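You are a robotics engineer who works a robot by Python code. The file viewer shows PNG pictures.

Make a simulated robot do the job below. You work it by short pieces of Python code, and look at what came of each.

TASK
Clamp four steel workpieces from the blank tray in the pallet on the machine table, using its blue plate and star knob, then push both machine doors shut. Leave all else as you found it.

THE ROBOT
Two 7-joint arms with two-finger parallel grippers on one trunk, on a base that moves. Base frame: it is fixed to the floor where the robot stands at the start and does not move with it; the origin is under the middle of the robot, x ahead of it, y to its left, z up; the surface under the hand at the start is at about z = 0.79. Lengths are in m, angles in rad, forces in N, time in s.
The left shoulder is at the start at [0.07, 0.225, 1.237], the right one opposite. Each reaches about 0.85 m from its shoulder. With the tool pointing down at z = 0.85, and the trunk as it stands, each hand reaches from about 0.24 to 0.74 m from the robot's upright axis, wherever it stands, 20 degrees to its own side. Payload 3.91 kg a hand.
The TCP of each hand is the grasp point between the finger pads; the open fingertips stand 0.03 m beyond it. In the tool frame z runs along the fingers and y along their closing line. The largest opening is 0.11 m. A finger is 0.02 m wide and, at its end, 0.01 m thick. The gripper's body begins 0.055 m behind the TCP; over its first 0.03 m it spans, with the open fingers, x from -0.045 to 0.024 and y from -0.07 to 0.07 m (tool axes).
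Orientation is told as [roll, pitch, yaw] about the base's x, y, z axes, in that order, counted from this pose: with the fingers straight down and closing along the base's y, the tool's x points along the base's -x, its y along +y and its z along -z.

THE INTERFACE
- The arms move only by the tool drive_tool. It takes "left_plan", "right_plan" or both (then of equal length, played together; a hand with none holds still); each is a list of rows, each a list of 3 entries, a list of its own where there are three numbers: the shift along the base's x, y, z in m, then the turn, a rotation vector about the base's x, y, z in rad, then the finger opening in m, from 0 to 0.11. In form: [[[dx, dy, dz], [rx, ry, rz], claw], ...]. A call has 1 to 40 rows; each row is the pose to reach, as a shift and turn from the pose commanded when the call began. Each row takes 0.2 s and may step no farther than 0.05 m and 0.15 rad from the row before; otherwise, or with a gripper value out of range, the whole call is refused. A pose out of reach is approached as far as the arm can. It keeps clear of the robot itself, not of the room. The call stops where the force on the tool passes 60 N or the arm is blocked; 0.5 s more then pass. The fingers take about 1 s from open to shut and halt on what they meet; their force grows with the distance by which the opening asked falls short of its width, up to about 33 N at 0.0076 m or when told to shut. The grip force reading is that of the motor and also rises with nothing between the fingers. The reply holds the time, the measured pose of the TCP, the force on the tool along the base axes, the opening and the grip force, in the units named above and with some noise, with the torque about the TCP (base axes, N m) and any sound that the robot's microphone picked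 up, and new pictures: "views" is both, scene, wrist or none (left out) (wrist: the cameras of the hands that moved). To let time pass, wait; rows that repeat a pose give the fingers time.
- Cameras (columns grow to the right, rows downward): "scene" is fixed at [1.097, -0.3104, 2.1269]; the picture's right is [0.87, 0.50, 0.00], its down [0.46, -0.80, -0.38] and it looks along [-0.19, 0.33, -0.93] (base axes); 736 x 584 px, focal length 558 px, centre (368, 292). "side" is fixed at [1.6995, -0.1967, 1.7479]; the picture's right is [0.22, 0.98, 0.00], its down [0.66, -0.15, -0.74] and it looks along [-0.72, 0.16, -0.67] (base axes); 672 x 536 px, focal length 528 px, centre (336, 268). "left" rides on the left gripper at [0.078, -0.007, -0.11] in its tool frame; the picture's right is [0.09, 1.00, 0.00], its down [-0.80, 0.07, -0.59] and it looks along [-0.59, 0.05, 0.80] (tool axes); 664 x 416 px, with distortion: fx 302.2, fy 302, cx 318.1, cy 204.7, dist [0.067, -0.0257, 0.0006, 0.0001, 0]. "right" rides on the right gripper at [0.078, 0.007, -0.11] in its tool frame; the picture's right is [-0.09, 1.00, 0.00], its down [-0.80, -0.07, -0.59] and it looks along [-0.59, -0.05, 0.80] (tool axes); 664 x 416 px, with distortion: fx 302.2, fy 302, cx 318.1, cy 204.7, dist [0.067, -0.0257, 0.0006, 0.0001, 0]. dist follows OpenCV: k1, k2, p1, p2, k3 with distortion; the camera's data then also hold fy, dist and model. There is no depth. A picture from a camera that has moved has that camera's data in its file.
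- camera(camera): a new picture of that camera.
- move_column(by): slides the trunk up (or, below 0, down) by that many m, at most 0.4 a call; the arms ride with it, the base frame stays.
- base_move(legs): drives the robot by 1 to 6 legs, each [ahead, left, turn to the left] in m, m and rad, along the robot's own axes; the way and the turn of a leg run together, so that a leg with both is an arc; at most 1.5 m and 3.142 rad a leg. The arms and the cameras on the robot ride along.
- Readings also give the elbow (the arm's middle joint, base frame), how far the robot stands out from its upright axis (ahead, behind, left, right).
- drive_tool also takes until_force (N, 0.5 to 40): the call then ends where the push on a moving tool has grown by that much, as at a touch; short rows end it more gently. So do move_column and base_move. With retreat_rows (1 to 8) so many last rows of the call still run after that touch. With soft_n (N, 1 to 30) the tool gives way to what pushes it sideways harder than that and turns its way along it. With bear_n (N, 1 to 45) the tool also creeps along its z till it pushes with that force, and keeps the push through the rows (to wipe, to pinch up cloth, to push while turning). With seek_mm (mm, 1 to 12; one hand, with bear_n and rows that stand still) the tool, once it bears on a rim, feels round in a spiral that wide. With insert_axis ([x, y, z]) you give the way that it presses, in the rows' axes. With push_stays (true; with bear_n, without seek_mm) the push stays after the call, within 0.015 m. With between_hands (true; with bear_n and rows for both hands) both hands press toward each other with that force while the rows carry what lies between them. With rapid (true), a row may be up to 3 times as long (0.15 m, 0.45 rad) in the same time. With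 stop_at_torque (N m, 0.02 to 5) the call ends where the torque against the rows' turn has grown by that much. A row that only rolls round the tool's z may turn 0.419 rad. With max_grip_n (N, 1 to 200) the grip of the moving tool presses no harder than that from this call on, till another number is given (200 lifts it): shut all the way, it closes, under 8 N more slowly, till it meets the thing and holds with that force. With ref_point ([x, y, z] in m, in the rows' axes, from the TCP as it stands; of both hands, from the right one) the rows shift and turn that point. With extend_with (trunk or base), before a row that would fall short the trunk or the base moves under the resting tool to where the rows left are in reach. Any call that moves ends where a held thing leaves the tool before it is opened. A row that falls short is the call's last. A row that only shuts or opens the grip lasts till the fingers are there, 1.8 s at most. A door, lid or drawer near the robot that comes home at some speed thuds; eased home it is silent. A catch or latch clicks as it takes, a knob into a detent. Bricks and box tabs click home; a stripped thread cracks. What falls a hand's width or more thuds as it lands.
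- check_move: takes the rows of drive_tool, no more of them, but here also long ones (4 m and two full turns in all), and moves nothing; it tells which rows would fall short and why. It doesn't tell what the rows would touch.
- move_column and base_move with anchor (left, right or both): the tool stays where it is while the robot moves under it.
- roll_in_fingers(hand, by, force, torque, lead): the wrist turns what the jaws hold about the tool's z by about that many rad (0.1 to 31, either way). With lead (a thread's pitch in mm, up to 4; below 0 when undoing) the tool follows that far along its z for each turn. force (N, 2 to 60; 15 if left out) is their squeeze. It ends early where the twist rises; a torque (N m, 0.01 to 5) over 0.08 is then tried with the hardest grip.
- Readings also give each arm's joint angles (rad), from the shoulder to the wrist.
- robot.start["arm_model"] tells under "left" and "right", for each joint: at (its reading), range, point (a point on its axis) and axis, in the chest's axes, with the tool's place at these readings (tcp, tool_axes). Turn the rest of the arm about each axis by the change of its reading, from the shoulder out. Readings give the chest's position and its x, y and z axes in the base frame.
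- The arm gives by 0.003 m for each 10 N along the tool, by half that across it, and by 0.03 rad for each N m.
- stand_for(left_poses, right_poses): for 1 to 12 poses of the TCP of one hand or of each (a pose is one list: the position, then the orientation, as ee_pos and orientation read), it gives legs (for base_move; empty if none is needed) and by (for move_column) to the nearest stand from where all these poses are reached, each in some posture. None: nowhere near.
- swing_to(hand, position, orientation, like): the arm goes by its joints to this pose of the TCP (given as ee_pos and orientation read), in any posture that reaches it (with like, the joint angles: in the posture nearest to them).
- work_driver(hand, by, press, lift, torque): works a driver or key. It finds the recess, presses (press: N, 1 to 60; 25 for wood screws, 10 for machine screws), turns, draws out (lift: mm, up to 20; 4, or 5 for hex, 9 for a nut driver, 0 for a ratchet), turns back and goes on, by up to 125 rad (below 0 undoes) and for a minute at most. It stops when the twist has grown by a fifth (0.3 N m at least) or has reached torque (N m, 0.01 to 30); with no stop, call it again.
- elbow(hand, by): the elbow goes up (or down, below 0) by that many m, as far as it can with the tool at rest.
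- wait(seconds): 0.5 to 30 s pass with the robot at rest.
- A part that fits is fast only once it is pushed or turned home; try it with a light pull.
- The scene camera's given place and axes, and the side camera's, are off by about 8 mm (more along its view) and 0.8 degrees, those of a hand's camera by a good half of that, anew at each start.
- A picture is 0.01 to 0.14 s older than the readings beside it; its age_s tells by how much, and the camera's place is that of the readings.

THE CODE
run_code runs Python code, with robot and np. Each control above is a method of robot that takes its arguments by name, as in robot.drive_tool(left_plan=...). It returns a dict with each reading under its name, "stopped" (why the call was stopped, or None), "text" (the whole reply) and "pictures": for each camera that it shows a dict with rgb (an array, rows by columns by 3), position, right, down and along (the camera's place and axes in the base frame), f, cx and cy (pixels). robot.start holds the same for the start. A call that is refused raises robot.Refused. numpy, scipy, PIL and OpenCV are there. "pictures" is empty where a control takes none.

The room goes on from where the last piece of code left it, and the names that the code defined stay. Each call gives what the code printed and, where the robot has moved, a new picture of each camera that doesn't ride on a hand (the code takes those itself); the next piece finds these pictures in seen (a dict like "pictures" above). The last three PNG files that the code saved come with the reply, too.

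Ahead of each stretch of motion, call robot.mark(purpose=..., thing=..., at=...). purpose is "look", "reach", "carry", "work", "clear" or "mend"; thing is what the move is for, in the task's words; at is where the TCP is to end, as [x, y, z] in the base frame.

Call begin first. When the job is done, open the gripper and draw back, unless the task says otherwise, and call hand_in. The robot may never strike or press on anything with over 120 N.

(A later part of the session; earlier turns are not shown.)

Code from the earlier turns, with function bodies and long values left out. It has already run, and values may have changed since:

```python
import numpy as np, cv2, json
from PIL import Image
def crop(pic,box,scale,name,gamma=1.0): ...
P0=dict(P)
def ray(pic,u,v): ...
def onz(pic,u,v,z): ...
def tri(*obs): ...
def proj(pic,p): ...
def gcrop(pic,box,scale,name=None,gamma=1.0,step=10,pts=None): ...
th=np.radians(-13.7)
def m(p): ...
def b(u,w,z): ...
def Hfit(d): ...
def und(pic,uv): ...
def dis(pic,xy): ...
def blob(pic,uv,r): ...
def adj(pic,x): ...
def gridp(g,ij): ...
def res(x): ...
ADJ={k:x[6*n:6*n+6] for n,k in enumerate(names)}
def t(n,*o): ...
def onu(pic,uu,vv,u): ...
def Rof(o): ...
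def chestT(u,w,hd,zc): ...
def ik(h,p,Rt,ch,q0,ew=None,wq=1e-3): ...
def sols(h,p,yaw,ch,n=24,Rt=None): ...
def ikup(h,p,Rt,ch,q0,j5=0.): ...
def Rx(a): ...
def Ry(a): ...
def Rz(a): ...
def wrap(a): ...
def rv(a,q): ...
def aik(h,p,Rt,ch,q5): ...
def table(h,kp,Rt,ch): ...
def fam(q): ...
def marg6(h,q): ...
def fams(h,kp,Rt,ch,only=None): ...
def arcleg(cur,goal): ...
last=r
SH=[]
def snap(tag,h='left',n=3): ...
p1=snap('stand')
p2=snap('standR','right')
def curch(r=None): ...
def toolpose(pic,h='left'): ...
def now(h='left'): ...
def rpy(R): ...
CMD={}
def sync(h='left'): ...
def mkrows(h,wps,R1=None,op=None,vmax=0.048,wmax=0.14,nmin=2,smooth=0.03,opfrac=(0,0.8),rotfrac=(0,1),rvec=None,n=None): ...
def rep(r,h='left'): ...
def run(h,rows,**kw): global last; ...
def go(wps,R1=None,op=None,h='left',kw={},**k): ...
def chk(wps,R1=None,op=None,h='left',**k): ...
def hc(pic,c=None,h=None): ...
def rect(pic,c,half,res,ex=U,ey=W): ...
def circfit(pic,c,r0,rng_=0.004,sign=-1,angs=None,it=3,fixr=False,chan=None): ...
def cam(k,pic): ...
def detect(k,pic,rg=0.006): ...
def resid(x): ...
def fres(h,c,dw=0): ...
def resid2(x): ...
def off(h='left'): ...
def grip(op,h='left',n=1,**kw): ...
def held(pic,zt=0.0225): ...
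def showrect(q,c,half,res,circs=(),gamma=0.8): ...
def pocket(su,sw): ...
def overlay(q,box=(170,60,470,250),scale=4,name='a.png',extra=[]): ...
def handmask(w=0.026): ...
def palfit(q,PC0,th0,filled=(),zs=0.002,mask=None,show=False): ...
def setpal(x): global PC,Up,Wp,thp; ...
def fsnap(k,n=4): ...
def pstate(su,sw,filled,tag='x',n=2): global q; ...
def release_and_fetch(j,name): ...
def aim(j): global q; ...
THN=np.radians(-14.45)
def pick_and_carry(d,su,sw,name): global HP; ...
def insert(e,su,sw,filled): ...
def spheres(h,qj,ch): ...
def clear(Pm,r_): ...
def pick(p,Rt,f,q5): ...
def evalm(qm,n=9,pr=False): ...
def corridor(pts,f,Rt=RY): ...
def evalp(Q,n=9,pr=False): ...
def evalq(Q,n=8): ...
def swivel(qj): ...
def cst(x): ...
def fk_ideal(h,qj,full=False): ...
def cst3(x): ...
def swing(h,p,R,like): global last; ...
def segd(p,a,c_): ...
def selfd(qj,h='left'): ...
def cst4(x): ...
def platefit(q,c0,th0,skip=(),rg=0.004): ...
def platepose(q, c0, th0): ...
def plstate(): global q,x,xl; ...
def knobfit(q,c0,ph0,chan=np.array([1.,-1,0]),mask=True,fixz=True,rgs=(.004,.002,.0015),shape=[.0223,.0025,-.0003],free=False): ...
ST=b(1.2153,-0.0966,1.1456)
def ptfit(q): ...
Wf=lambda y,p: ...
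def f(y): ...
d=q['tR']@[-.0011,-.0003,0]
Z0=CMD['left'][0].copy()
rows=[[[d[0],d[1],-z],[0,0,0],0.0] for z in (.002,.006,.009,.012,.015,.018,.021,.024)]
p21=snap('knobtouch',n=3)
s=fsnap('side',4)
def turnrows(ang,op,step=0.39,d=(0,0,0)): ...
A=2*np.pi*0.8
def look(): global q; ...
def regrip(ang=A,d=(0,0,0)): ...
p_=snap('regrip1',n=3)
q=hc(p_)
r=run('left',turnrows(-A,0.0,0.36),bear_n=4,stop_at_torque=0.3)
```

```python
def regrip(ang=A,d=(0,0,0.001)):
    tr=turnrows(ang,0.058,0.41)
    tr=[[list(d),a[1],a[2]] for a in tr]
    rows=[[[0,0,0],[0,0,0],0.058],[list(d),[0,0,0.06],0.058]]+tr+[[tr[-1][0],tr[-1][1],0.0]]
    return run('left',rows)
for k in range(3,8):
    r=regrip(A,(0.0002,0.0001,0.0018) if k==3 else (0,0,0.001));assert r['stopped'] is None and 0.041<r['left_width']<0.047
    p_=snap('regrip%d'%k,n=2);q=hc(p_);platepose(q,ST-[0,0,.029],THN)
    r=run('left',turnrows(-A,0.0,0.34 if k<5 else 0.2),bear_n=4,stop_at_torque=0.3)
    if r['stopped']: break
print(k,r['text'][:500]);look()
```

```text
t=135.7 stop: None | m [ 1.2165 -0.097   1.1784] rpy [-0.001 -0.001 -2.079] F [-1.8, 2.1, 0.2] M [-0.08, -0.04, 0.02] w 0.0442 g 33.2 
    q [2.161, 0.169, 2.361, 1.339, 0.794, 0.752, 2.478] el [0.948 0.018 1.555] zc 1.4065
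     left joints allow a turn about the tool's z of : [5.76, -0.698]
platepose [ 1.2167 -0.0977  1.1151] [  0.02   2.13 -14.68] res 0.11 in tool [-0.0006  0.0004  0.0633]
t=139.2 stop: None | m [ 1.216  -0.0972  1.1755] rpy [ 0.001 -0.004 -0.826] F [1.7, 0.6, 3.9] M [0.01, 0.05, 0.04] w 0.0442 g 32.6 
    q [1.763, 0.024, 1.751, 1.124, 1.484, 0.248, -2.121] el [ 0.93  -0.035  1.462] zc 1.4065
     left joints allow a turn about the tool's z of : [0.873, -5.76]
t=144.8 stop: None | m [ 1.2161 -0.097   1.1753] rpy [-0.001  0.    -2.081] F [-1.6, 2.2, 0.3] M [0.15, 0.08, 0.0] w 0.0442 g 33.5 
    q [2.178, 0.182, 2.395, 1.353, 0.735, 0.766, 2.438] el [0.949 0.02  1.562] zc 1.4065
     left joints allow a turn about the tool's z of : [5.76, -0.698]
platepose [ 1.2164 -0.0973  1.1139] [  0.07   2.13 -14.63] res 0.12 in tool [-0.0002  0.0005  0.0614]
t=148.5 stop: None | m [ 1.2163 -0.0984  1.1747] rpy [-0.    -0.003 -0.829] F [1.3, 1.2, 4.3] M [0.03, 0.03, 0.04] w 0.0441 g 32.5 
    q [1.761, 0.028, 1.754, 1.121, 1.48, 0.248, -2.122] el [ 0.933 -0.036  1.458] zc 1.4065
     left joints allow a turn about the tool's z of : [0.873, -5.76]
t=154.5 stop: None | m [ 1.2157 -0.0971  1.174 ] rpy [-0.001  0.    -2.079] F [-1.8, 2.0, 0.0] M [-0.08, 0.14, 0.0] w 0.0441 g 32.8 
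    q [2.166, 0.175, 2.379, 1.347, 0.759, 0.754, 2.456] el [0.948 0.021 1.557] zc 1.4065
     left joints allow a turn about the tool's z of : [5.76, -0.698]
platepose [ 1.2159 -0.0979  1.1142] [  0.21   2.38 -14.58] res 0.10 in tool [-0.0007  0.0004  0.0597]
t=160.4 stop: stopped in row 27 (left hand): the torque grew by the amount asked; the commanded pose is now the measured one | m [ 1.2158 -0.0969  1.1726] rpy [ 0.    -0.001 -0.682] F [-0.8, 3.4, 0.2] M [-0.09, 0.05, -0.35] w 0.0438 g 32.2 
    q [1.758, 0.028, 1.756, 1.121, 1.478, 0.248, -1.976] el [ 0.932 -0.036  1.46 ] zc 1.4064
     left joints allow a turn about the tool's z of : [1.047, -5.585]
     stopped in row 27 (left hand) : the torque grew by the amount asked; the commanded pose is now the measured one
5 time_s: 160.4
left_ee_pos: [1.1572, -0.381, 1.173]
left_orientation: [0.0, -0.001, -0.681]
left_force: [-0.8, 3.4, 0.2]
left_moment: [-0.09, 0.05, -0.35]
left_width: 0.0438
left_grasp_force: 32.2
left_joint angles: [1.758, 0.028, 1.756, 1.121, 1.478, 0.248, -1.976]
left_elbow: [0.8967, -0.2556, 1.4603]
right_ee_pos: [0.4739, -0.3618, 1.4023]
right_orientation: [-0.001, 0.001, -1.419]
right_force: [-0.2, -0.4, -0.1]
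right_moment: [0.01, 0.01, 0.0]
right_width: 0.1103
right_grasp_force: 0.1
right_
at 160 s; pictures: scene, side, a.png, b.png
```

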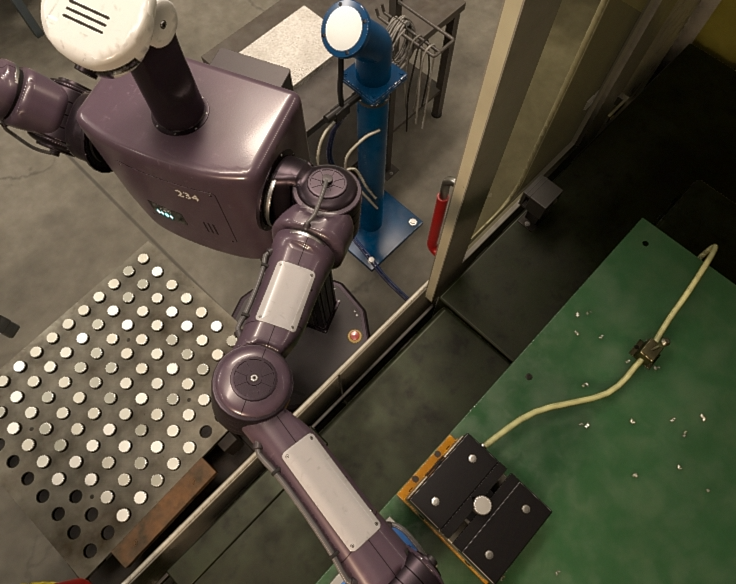

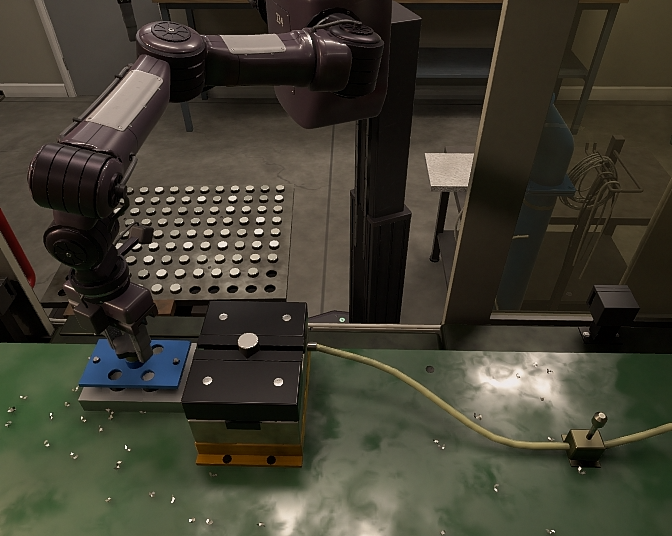

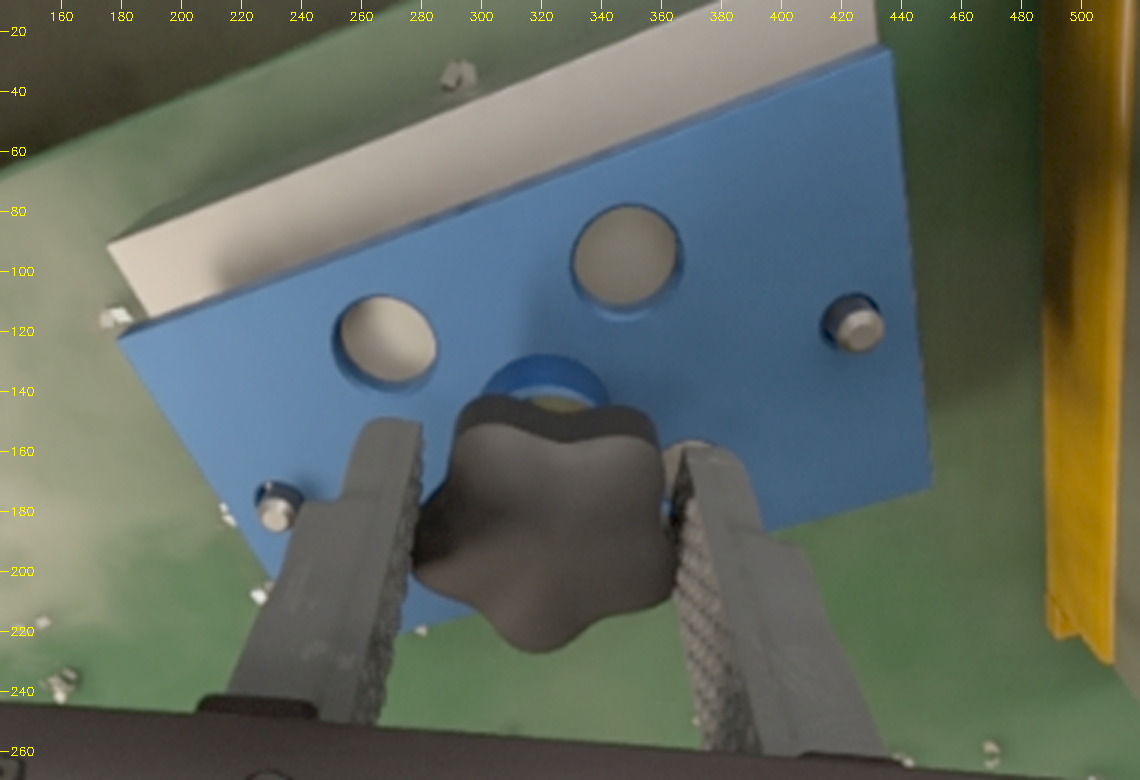

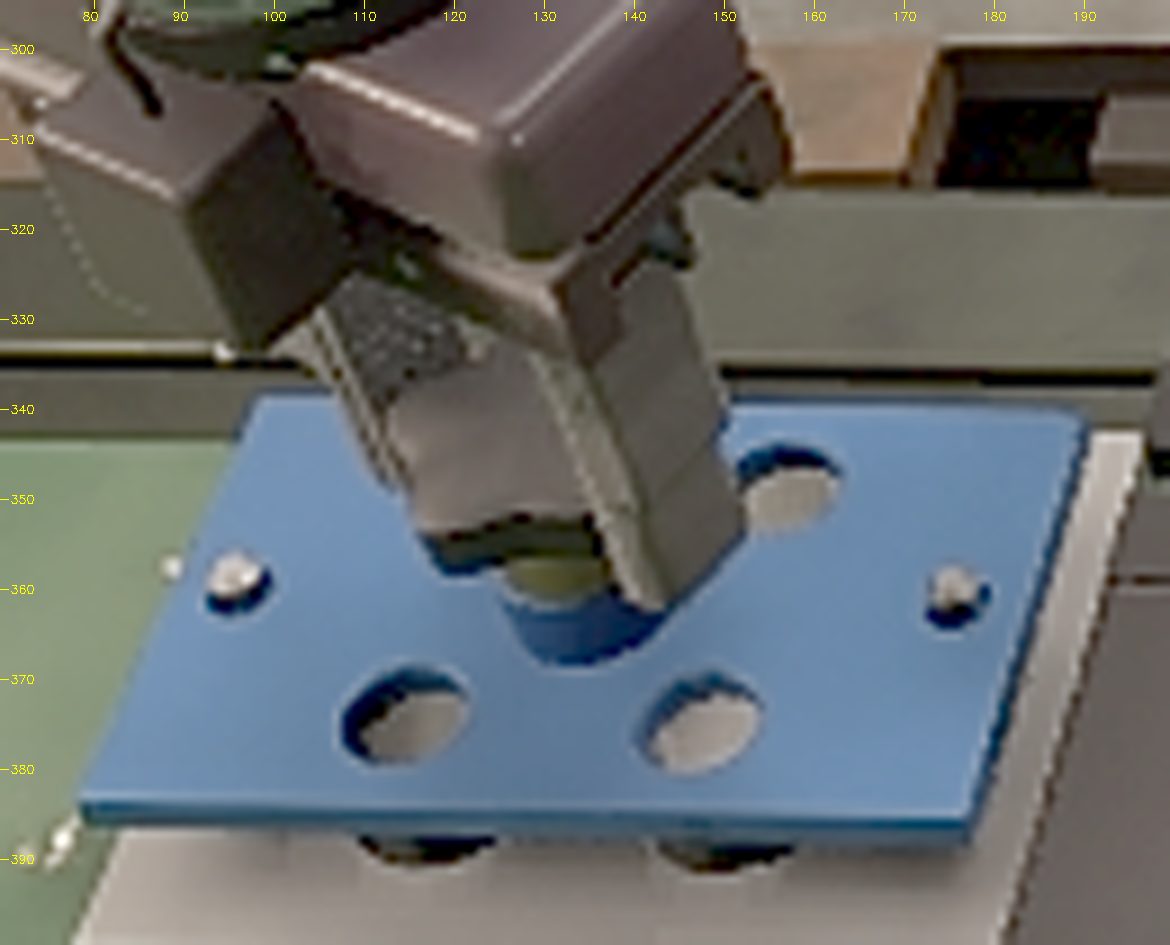

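```python
pre=SH[-1]
robot.mark(purpose='work',thing='star knob: tighten',at=CMD['left'][0].tolist())
rows=[[[0,0,0],[0,0,-0.035*(i+1)],0.0] for i in range(20)]
r=run('left',rows,stop_at_torque=1.6);print(r['text'][-400:])
look()
Image.fromarray(np.hstack([gcrop(p_,(250,115,400,240),5,None,0.6,10) for p_ in(pre,SH[-1])])).save('c.png')
```

```text
t=165.1 stop: None | m [ 1.2187 -0.0996  1.1722] rpy [ 0.001 -0.004 -1.347] F [0.7, -3.3, 0.2] M [0.02, -0.21, 0.62] w 0.0438 g 31.9 
    q [1.915, 0.058, 1.997, 1.203, 1.271, 0.471, -2.759] el [ 0.932 -0.023  1.497] zc 1.4054
     left joints allow a turn about the tool's z of : [0.349, -6.283]
941, 1.913, -1.459, 0.925, 2.623]
right_elbow: [0.2419, -0.164, 1.6414]
left joints allow a turn about the tool's z of: [0.349, -6.283]
trunk travel left (down, up): [-0.901, 0.039]
robot x, y, heading: [0.5888, 0.0641, -1.416]
stands out: [0.578, 0.265, 0.555, 0.453]
chest position: [0.5919, 0.0597, 1.4054]
chest axes: [[0.1508, -0.9885, -0.0051], [0.9886, 0.1508, -0.0012], [0.002, -0.0048, 1.0]]
at 165 s; pictures: scene, side, a.png, b.png, c.png
```

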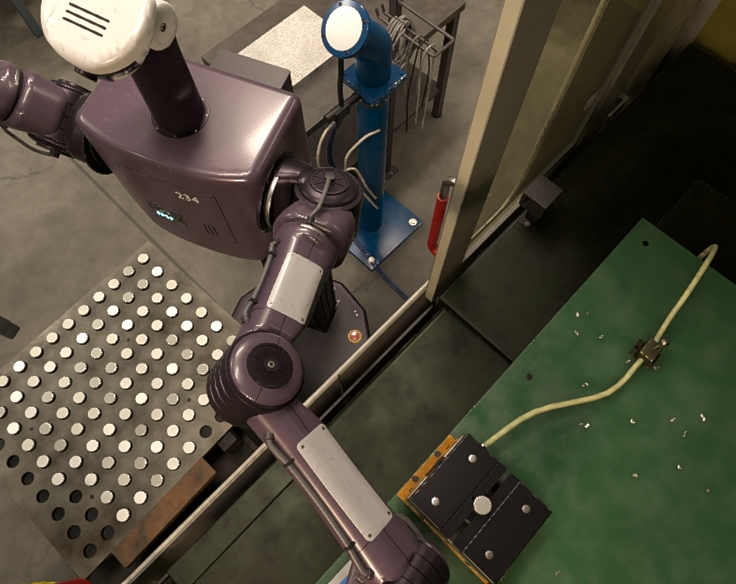

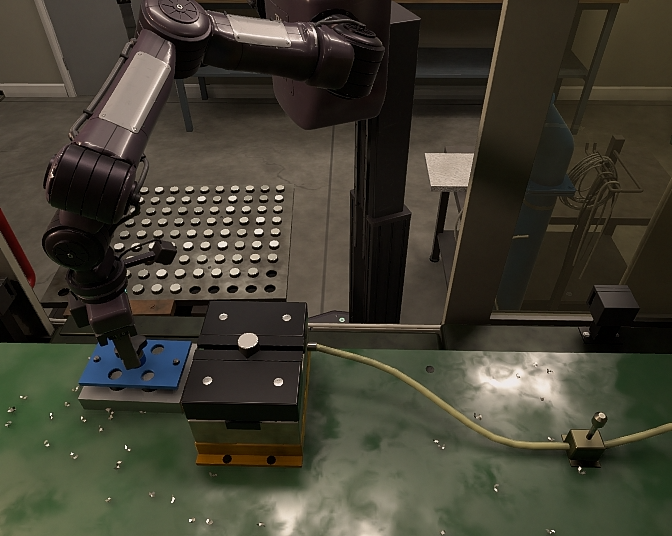

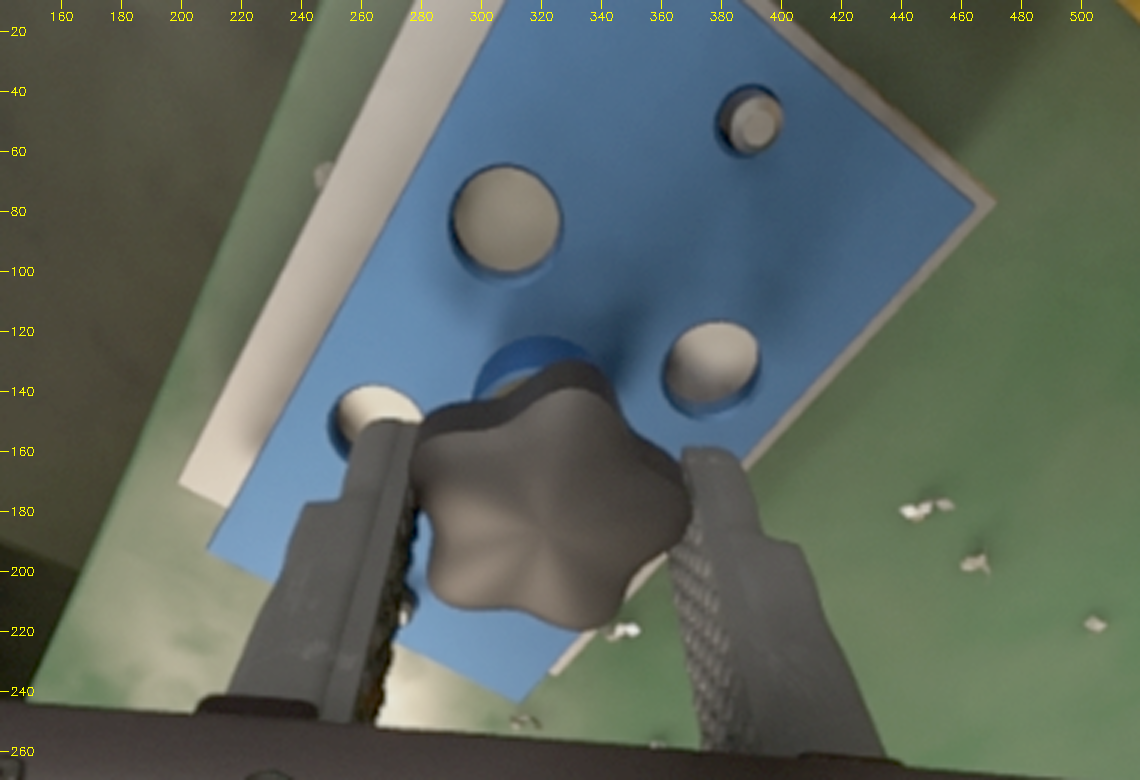

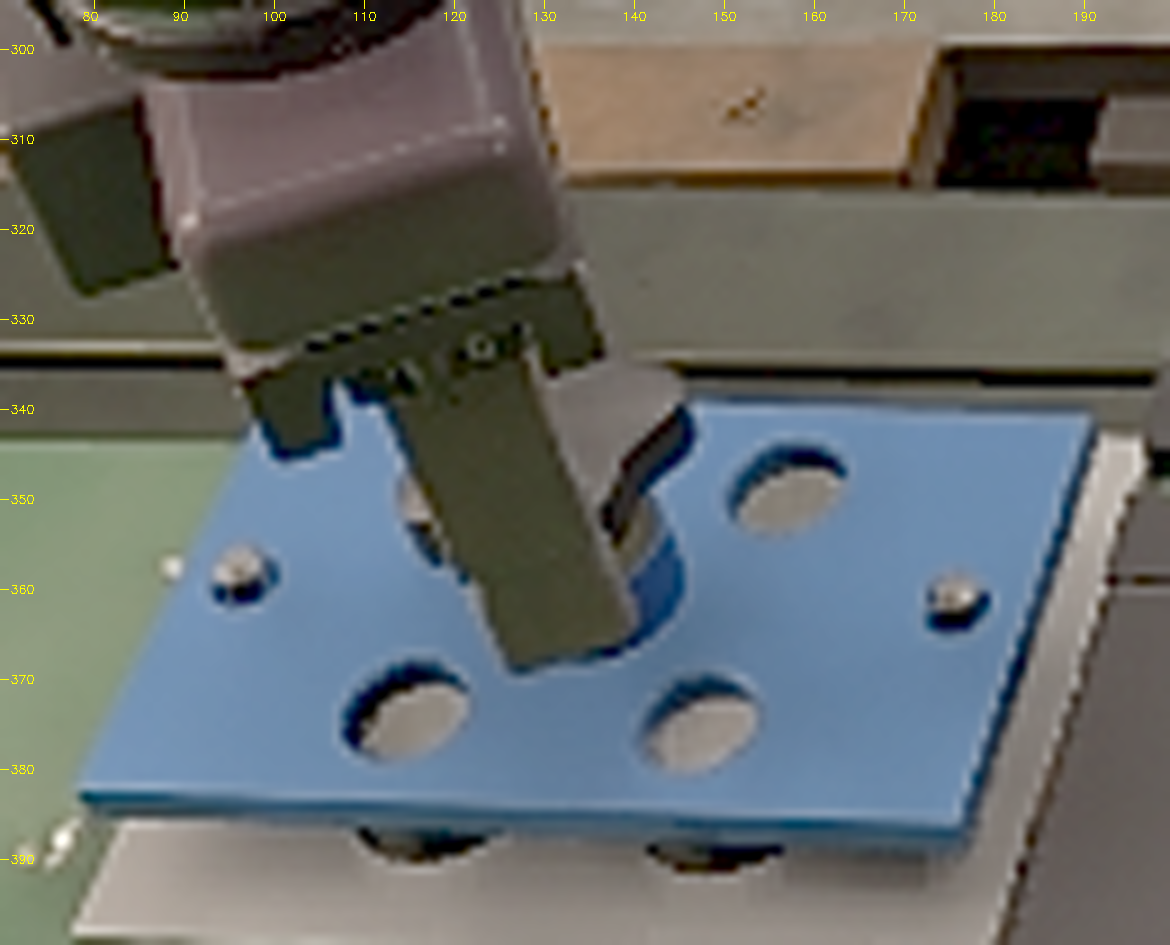

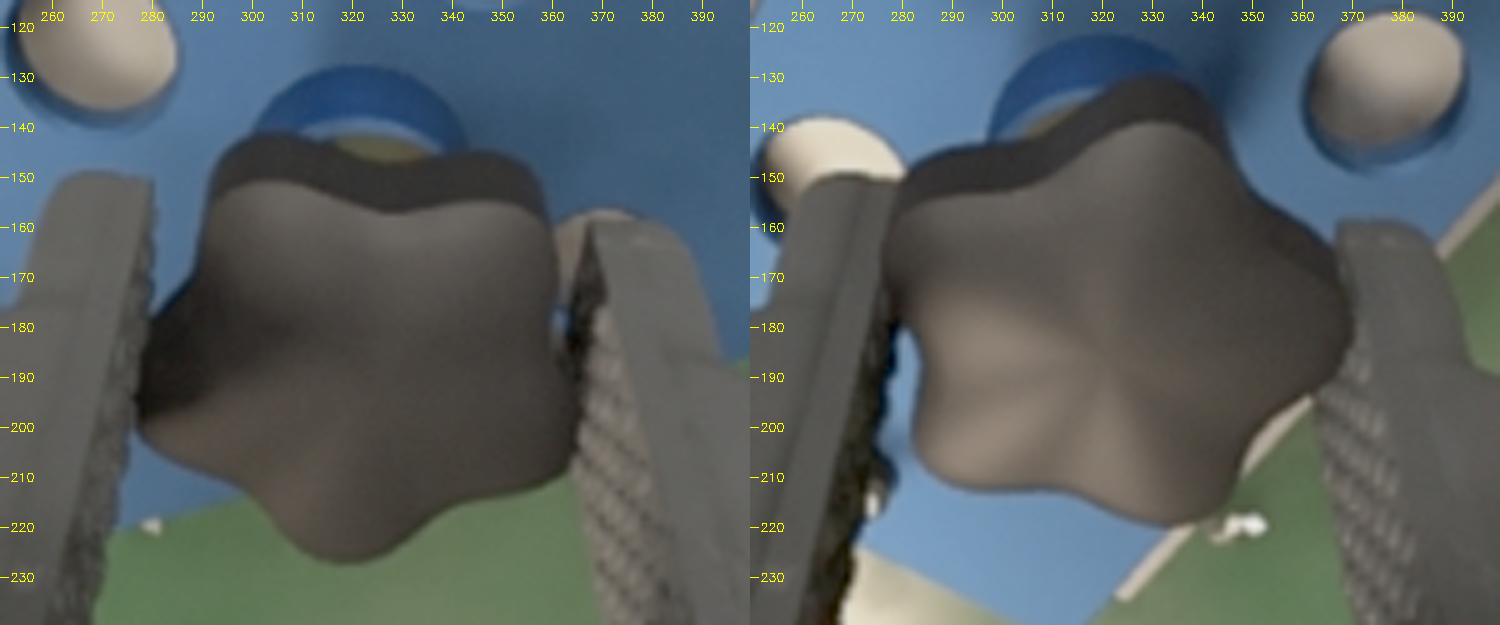

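```python
ims=[]
for p_ in (pre,SH[-1]):
    q=hc(p_);xl=platepose(q,np.r_[q['tp'][:2]*.5+ST[:2]*.5,1.116],THN);c=np.r_[xl[:2],1.160];ims.append(showrect(q,c,0.035,0.0001,[(c,.0236),(c,.0003)],0.6))
Image.fromarray(np.hstack(ims)).save('a.png')
s=fsnap('side',4)
Image.fromarray(np.vstack([gcrop(P0['side'],(60,330,210,420),7,None,0.7),gcrop(s,(60,330,210,420),7,None,0.7)])).save('b.png')
```

```text
platepose [ 1.2157 -0.0971  1.1169] [ -0.99  -1.   -14.6 ] res 0.19 in tool [-0.     -0.0002  0.0557]
platepose [ 1.2163 -0.0976  1.1161] [  1.02   2.51 -15.8 ] res 0.23 in tool [ 0.0031 -0.0013  0.0561]
at 165 s; pictures: a.png, b.png
```

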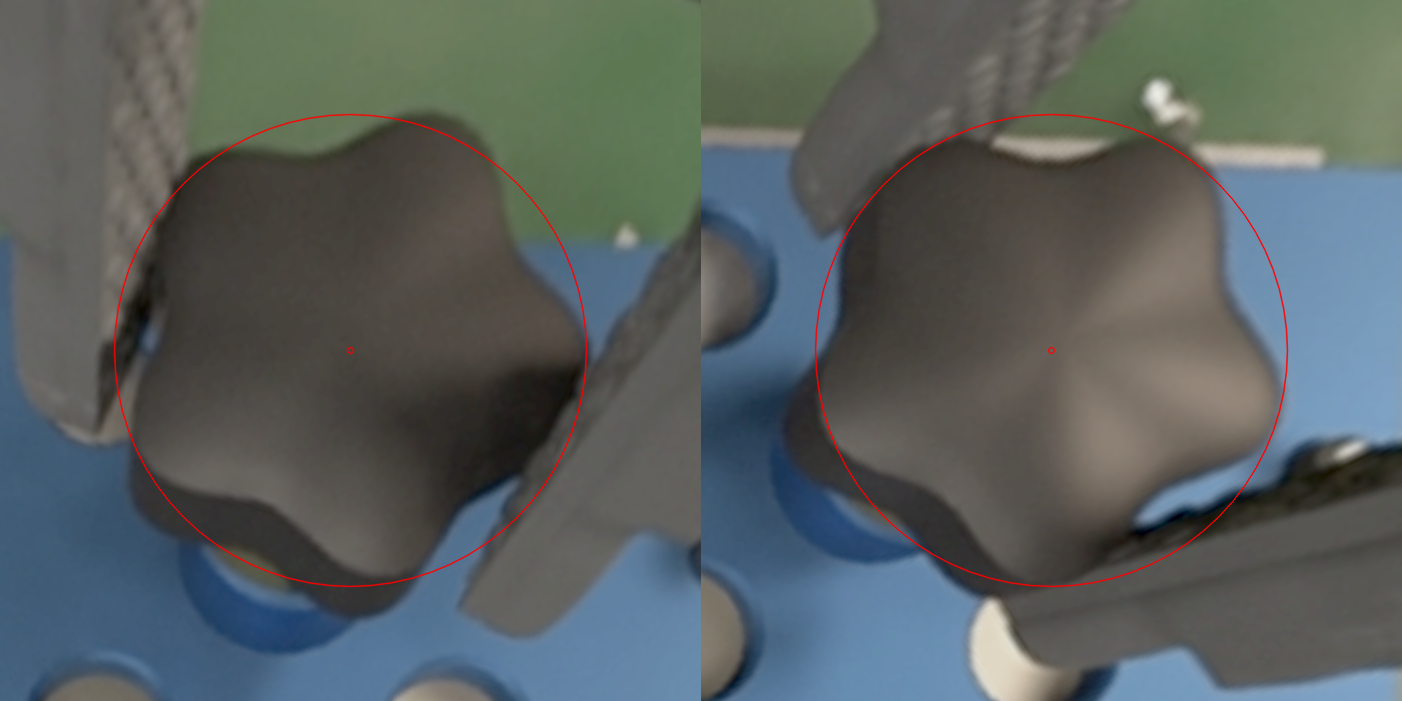

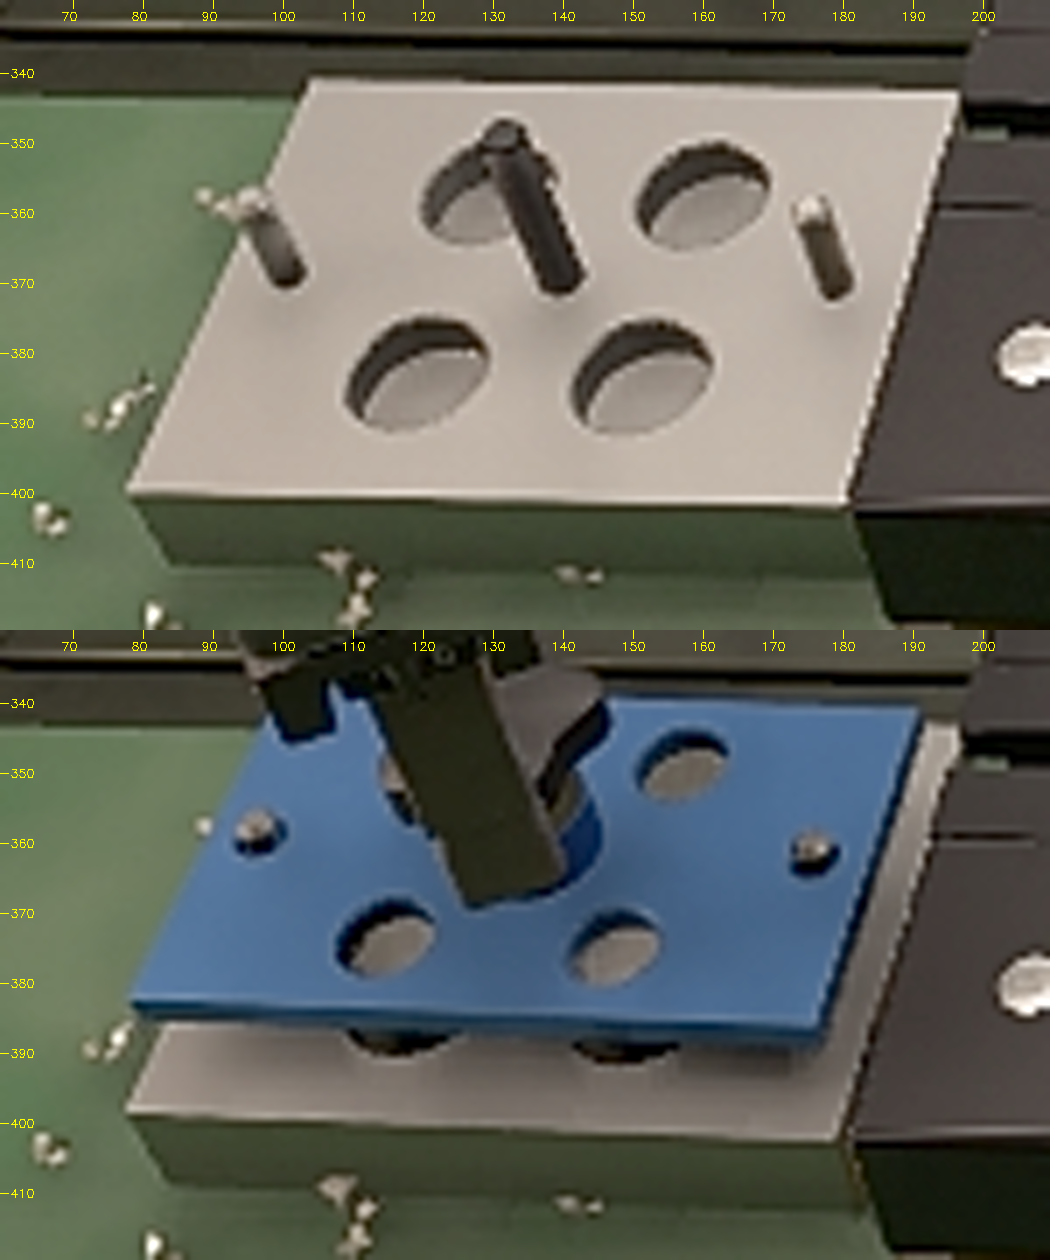

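```python
sc=adj(P0['scene'],ADJ['scene']);sd=adj(P0['side'],ADJ['side']);cr0=hc(P0['right'],h='right');cr1=hc(p2,h='right');cl1=hc(p1)
def vline(*obs):
    A_=[];b_=[]
    for pic,u_,v_ in obs:
        o,d=ray(pic,u_,v_);n=np.array([-d[1],d[0]]);n/=np.linalg.norm(n);A_.append(n);b_.append(n@o[:2])
    p,*_=np.linalg.lstsq(np.array(A_),np.array(b_),rcond=None);print(m([*p,0]),np.round(np.array(A_)@p-b_,4));return p
vline((sd,30.5,272),(sd,2,221),(cr1,397,212),(cr1,412.5,265),(cr0,30,252),(cr0,3,277))
t('R foot',(cr1,410,204),(cr0,57,253),(cl1,244,164))
Image.fromarray(np.hstack([gcrop(cr1,(360,150,480,280),6,None,0.7),gcrop(sc,(405,165,485,310),6,None,0.7)[:780]])).save('a.png')
gcrop(cl1,(170,120,300,255),7,'b.png',0.6)
for u_ in (0.815,0.82,0.825,0.83): print(u_,onu(sc,431.7,244,u_),onu(sc,442,198,u_),onu(sc,446,181,u_))
print('rail',[m(onz(sc,*a,0.83)) for a in[(425,284),(125,580)]])
def Rdoor(yw,p): return Rof([0,-np.pi/2+p,th+yw])
for (u0,w0,hd) in ((0.33,0.2,-0.3),(0.30,0.2,-0.35)):
    c2=chestT(u0,w0,th+hd,1.406);print('==',u0,w0,hd)
    fams('left',{'pre':b(.72,.5,1.14),'s':b(.815,.507,1.08),'e':b(.815,.05,1.08)},Rdoor(-0.1,0.45),c2)
    fams('right',{'pre':b(.73,-.48,1.13),'s':b(.81,-.513,1.08),'e':b(.81,-.07,1.08)},Rdoor(-0.35,0.45),c2)
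```

```text
[ 0.8097 -0.5176  0.    ] [ 0.0007 -0.0008 -0.0024  0.0028 -0.0005 -0.    ]
R foot [ 0.8597 -0.5195  0.9088] [0.0017 0.0009 0.0018]
0.815 [0.815  0.5309 0.857 ] [0.815  0.5271 1.0835] [0.815  0.5268 1.1502]
0.82 [0.82   0.5217 0.877 ] [0.82  0.518 1.1  ] [0.82   0.5177 1.1656]
0.825 [0.825  0.5125 0.8971] [0.825  0.5089 1.1165] [0.825  0.5086 1.1811]
0.83 [0.83   0.5034 0.9172] [0.83   0.4998 1.1331] [0.83   0.4995 1.1966]
rail [array([0.8696, 0.4462, 0.83  ]), array([ 0.853 , -0.4841,  0.83  ])]
== 0.33 0.2 -0.3
pre
    A+d q5 1.5..1.5 best 0.01 [ 2.89  1.21  1.65  2.5   1.45 -0.32  1.08] [0.57 0.66 1.49] el0 [0.57 0.66 1.49]
    B-d q5 1.3..1.5 best 0.01 [-0.25  1.93 -1.49  2.5   1.45 -0.32  1.08] [0.57 0.66 1.49] el0 [0.54 0.67 1.49]
s
    A+d q5 -1.0..1.5 best 0.30 [-0.61 -0.07  0.78  2.21 -0.65 -0.36  0.43] [0.31 0.44 1.15] el0 [0.38 0.33 1.12]
    B-d q5 0.6..1.3 best 0.33 [-0.34  1.8  -1.03  2.18  1.05 -0.51  1.36] [0.58 0.67 1.45] el0 [0.45 0.69 1.4 ]
e
    A-d q5 -1.4..1.5 best 0.38 [ 1.16  0.33 -1.87  1.79 -0.05 -1.63  2.  ] [0.74 0.39 1.28] el0 [0.69 0.19 1.44]
pre
    A+d q5 -1.0..1.0 best 0.95 [-0.17  0.98  0.24  1.57 -0.45 -0.19  1.01] [ 0.25 -0.27  1.24] el0 [ 0.39 -0.15  1.13]
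    A-d q5 -0.2..0.0 best 0.93 [-0.17  1.42 -0.22  1.59 -0.05 -0.1   1.45] [ 0.25 -0.32  1.35] el0 [ 0.25 -0.31  1.33]
    B-d q5 0.1..0.8 best 0.34 [-0.81  1.88 -0.02  1.57  0.35 -0.15  1.88] [ 0.32 -0.33  1.45] el0 [ 0.28 -0.33  1.41]
s
    A+d q5 -0.6..0.6 best 0.92 [ 0.35  0.66  0.16  1.08 -0.55 -0.23  0.52] [ 0.37 -0.24  1.19] el0 [ 0.41 -0.21  1.17]
    A-d q5 -0.5..0.3 best 1.09 [ 0.57  1.09 -0.79  1.13 -0.15 -0.01  1.25] [ 0.34 -0.31  1.29] el0 [ 0.35 -0.27  1.21]
    A-u q5 -0.0..0.0 best 1.09 [ 0.75  1.15 -1.1   1.13 -0.05  0.    1.4 ] [ 0.35 -0.32  1.31] el0 [ 0.35 -0.32  1.31]
e
    A-d q5 -0.9..0.8 best 0.59 [ 0.92  0.74 -1.77  1.92  0.85 -1.13  0.97] [ 0.45 -0.27  1.26] el0 [ 0.6  -0.15  1.47]
== 0.3 0.2 -0.35
pre
    A+d q5 -1.1..1.5 best 0.03 [-0.6  -0.36  1.18  2.48 -1.05 -0.29  0.56] [0.27 0.36 1.16] el0 [0.29 0.34 1.15]
    B-d q5 0.3..1.5 best 0.05 [-0.09  1.97 -1.58  2.46  1.35 -0.37  1.18] [0.55 0.65 1.5 ] el0 [0.28 0.64 1.42]
s
    A+d q5 -1.2..1.5 best 0.35 [-0.56 -0.03  0.82  2.16 -0.65 -0.38  0.45] [0.31 0.44 1.14] el0 [0.44 0.28 1.12]
    B-d q5 0.5..1.3 best 0.39 [-0.49  1.86 -0.9   2.13  1.05 -0.55  1.49] [0.58 0.65 1.46] el0 [0.43 0.69 1.39]
e
    A-d q5 -1.4..1.5 best 0.43 [ 1.17  0.41 -1.87  1.78  0.05 -1.58  1.91] [0.72 0.4  1.29] el0 [0.69 0.22 1.42]
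pre
    A+d q5 -0.8..0.8 best 0.92 [ 0.14  0.81  0.13  1.45 -0.55 -0.29  0.83] [ 0.26 -0.26  1.21] el0 [ 0.31 -0.2   1.15]
    A-d q5 -0.5..0.1 best 1.04 [ 0.16  1.07 -0.19  1.47 -0.35 -0.18  1.12] [ 0.24 -0.3   1.26] el0 [ 0.25 -0.28  1.23]
    B-d q5 0.3..0.6 best 0.11 [-1.04  2.18  0.04  1.46  0.45 -0.23  2.15] [ 0.35 -0.32  1.48] el0 [ 0.33 -0.33  1.46]
s
    A+d q5 -0.5..0.5 best 0.86 [ 0.55  0.51  0.18  0.9  -0.55 -0.29  0.3 ] [ 0.38 -0.23  1.19] el0 [ 0.38 -0.23  1.19]
    A-d q5 -0.5..0.2 best 0.92 [ 0.72  0.89 -0.76  0.95 -0.25 -0.02  1.09] [ 0.34 -0.3   1.27] el0 [ 0.36 -0.26  1.22]
    A-u q5 -0.2..0.1 best 0.93 [ 0.99  0.98 -1.35  0.96 -0.05  0.03  1.45] [ 0.35 -0.31  1.31] el0 [ 0.35 -0.31  1.29]
e
    A-d q5 -0.6..0.8 best 0.72 [ 0.52  0.54 -1.23  1.79  0.75 -0.95  0.6 ] [ 0.37 -0.21  1.18] el0 [ 0.55 -0.17  1.46]
at 165 s; pictures: a.png, b.png
```

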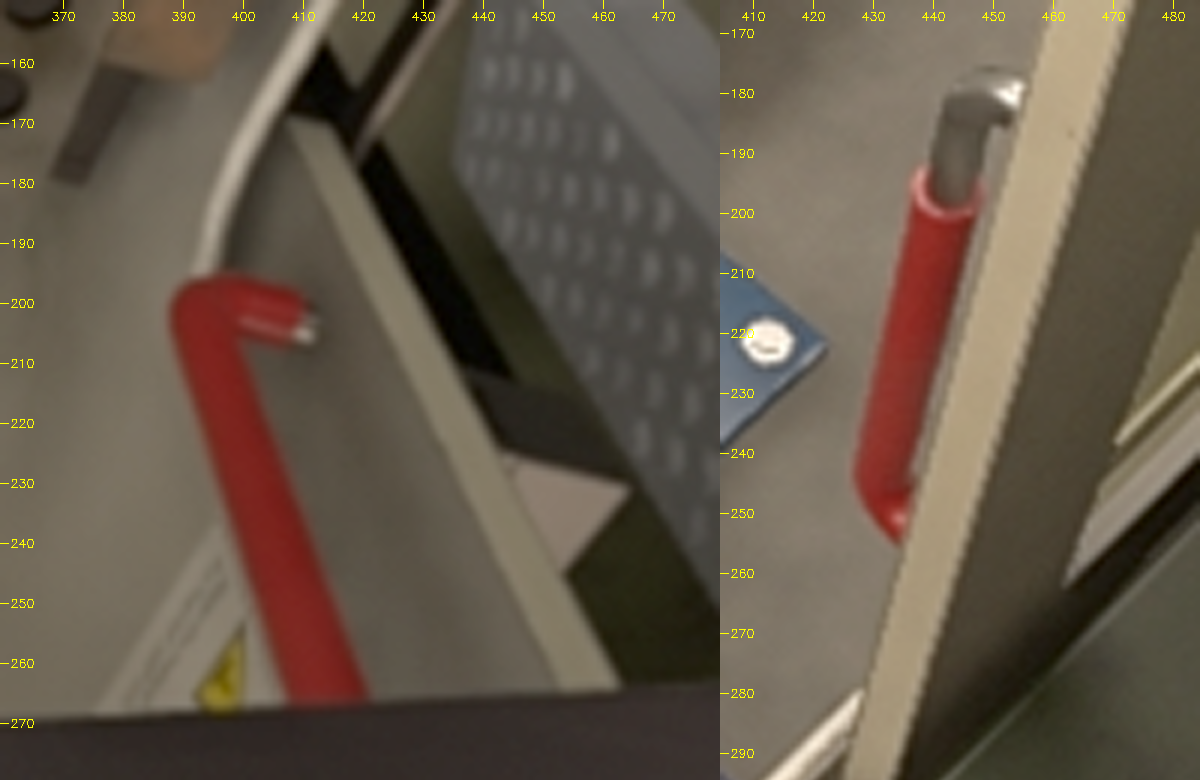

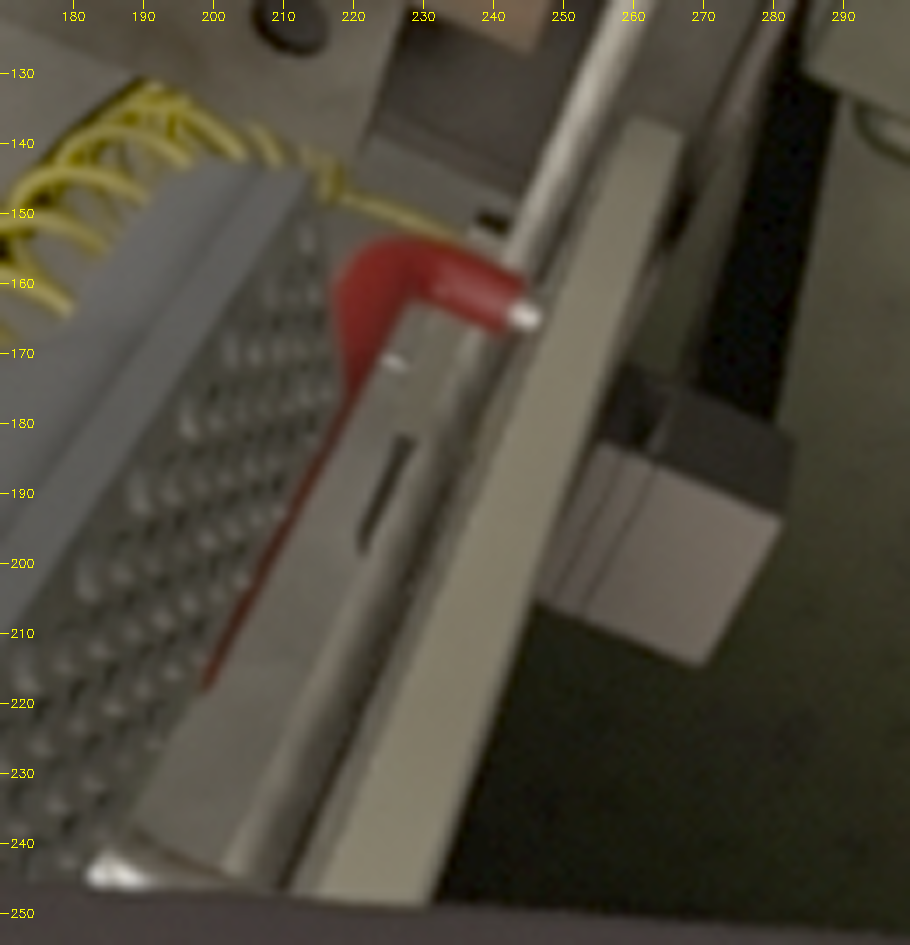

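```python
t('cover corner',(cl1,365,178),(sd,59,334));t('cover corner2',(cl1,305,138),(sd,66,315.5))
thm=np.radians(-14.55);Um=np.array([np.cos(thm),np.sin(thm),0]);Wm=np.array([-np.sin(thm),np.cos(thm),0])
HL=b(0.825,0.511,1.07);HR=b(0.810,-0.5176,1.07)
ch=curch();ST2=(0.29,0.205,th-0.12);c2=chestT(*ST2,1.406)
RL=Rdoor(0.0,0.45);RR=Rdoor(-0.4,0.45)
preL=b(0.70,0.50,1.13);preR=b(0.69,-0.47,1.14)
fams('left',{'pre':preL,'s':HL},RL,c2);fams('left',{'e':b(.815,.05,1.07)},Rdoor(-0.45,0.45),c2)
fams('right',{'pre':preR,'s':HR},RR,c2);fams('right',{'e':b(.815,-.07,1.07)},Rdoor(0.3,0.45),c2)
def lin(h,qa,qb,ch_,n=9):
    ss=[spheres(h,qa+(qb-qa)*s,ch_) for s in np.linspace(0,1,n)];Pt=np.array([s[2] for s in ss]);d=Pt[-1]-Pt[0]
    for s in ss: c=clear(s[0],s[1]);k=min(c,key=c.get);print(np.round(m(s[2]),3),'z',np.round(m(s[3][:,2]),2),'el',np.round(s[0][4],2),k,round(c[k],3))
    print('dev',np.linalg.norm(np.cross(Pt-Pt[0],d/np.linalg.norm(d)),axis=1).max())
qa=pick(b(1.17,-.1,1.27),Rof([0,0,-1.2]),'A+u',1.25)
for q5 in(-0.2,0.2):
    o=aik('left',preL,RL,c2,q5)[0];print(qa,o[0],o[1]);lin('left',qa,o[1],ch)
qr=np.array(last['right_joint angles'])
o=aik('right',preR,RR,c2,-0.45)[0];print(o[:2]);lin('right',qr,o[1],c2)
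```

```text
cover corner [ 1.0831 -0.3289  1.0304] [0.0251 0.0251]
cover corner2 [ 0.9577 -0.3727  0.9355] [0.0015 0.0015]
pre
    A+d q5 -0.8..1.2 best 0.06 [ 2.41  1.25  2.49  2.45  1.25 -0.65  1.09] [0.49 0.7  1.46] el0 [0.22 0.35 1.16]
    B-d q5 0.8..1.5 best 0.07 [-0.9   1.98 -0.54  2.45  1.35 -0.68  1.12] [0.52 0.69 1.46] el0 [0.36 0.72 1.41]
s
    A+d q5 -0.6..0.0 best 0.47 [-0.36  0.08  0.4   2.05 -0.35 -0.55  0.28] [0.3  0.46 1.12] el0 [0.36 0.32 1.12]
    A-d q5 0.1..0.5 best 0.48 [ 0.75  1.46 -1.65  2.03  0.55 -0.62  1.34] [0.46 0.71 1.37] el0 [0.33 0.66 1.23]
    B-d q5 0.8..0.8 best 0.00 [-1.15  2.26 -0.1   2.01  0.85 -0.84  1.84] [0.59 0.63 1.47] el0 [0.59 0.63 1.47]
e
    A-d q5 -0.5..0.5 best 0.73 [ 0.94  0.32 -1.72  1.64  0.45 -1.    1.11] [0.63 0.47 1.23] el0 [0.65 0.28 1.47]
pre
    A+d q5 -1.0..1.0 best 0.78 [-0.37  0.67  0.77  1.68 -0.65 -0.32  0.83] [ 0.24 -0.21  1.19] el0 [ 0.39 -0.12  1.13]
    B-d q5 -0.6..1.0 best 0.76 [ 0.78  1.81 -1.5   1.71  0.25 -0.16  1.74] [ 0.26 -0.32  1.44] el0 [ 0.24 -0.21  1.19]
s
    A+d q5 -0.5..0.5 best 1.01 [ 0.17  0.9   0.06  1.05 -0.35 -0.1   0.85] [ 0.36 -0.27  1.23] el0 [ 0.39 -0.22  1.18]
    A-d q5 -0.2..0.3 best 1.04 [ 0.36  1.2  -0.66  1.07 -0.05 -0.01  1.38] [ 0.36 -0.31  1.3 ] el0 [ 0.35 -0.28  1.25]
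e
    A+d q5 -1.0..-0.5 best 0.64 [-0.13  0.27  0.12  1.87 -0.65 -0.46  0.39] [ 0.31 -0.11  1.12] el0 [0.35 0.03 1.11]
    A-d q5 -0.5..0.5 best 0.62 [-0.12  0.56 -0.09  1.89 -0.45 -0.38  0.6 ] [ 0.3  -0.18  1.15] el0 [ 0.3  -0.18  1.15]
[ 2.2037 -0.0592  2.0666  1.3863  1.25    0.6967 -2.6333] 0.016193243506488653 [-0.9547  0.2232  0.4382  2.4971 -0.2    -0.4518  0.537 ]
[ 1.17  -0.099  1.27 ] z [-0. -0. -1.] el [ 0.89 -0.01  1.57] vise 0.085
[1.226 0.062 1.15 ] z [ 0.08  0.35 -0.93] el [ 0.92 -0.04  1.47] vise -0.045
[1.259 0.244 1.142] z [ 0.22  0.71 -0.67] el [ 0.93 -0.04  1.35] vise -0.045
[1.282 0.363 1.237] z [ 0.39  0.89 -0.22] el [0.92 0.   1.25] hose 0.011
[1.3   0.362 1.366] z [0.59 0.76 0.27] el [0.9  0.08 1.17] vise 0.041
[1.302 0.252 1.438] z [0.77 0.32 0.55] el [0.87 0.17 1.12] vise 0.049
[1.264 0.1   1.402] z [ 0.84 -0.25  0.48] el [0.84 0.28 1.11] vise 0.041
[ 1.168 -0.004  1.273] z [ 0.73 -0.67  0.08] el [0.8  0.38 1.15] vise 0.014
[ 1.016 -0.01   1.127] z [ 0.44 -0.78 -0.44] el [0.78 0.46 1.22] hL -0.016
dev 0.48801514358227066
[ 2.2037 -0.0592  2.0666  1.3863  1.25    0.6967 -2.6333] -0.001066310443199825 [-1.153   0.6546  0.3583  2.4971  0.2    -0.4518  0.7021]
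[ 1.17  -0.099  1.27 ] z [-0. -0. -1.] el [ 0.89 -0.01  1.57] vise 0.085
[1.221 0.087 1.139] z [ 0.01  0.36 -0.93] el [ 0.93 -0.04  1.46] vise -0.045
[1.24  0.299 1.14 ] z [ 0.08  0.73 -0.68] el [ 0.95 -0.02  1.34] hose -0.045
[1.249 0.437 1.264] z [ 0.21  0.96 -0.21] el [0.96 0.04 1.24] hose 0.037
[1.263 0.433 1.43 ] z [0.39 0.86 0.34] el [0.95 0.13 1.16] vise 0.059
[1.274 0.293 1.528] z [0.6  0.4  0.69] el [0.93 0.24 1.14] vise 0.074
[1.252 0.104 1.484] z [ 0.74 -0.22  0.64] el [0.91 0.34 1.15] doorL 0.031
[ 1.168 -0.02   1.317] z [ 0.7  -0.69  0.18] el [0.89 0.43 1.21] doorL -0.056
[ 1.016 -0.01   1.127] z [ 0.44 -0.78 -0.44] el [0.89 0.49 1.29] doorL -0.06
dev 0.5615021743046255
(np.float64(0.5515584720560027), array([-0.6004,  0.8645,  0.7059,  1.6978, -0.45  , -0.2197,  1.0474]))
[ 0.665 -0.022  1.406] z [ 0.  0. -1.] el [ 0.42 -0.19  1.64] doorR 0.393
[ 0.706 -0.055  1.405] z [ 0.17  0.17 -0.97] el [ 0.4  -0.24  1.6 ] doorR 0.336
[ 0.744 -0.097  1.4  ] z [ 0.35  0.3  -0.89] el [ 0.38 -0.28  1.56] doorR 0.278
[ 0.776 -0.15   1.391] z [ 0.53  0.37 -0.77] el [ 0.36 -0.31  1.5 ] doorR 0.219
[ 0.796 -0.214  1.371] z [ 0.7   0.35 -0.63] el [ 0.33 -0.32  1.45] doorR 0.163
[ 0.8   -0.284  1.339] z [ 0.83  0.25 -0.5 ] el [ 0.3  -0.33  1.39] doorR 0.124
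[ 0.785 -0.357  1.289] z [ 0.91  0.07 -0.42] el [ 0.27 -0.31  1.34] doorR 0.085
[ 0.748 -0.422  1.222] z [ 0.91 -0.14 -0.39] el [ 0.24 -0.29  1.29] hR 0.048
[ 0.689 -0.47   1.14 ] z [ 0.83 -0.35 -0.43] el [ 0.21 -0.25  1.24] hR 0.083
dev 0.1447144465012337
at 165 s; pictures: none, as the robot has not moved
```

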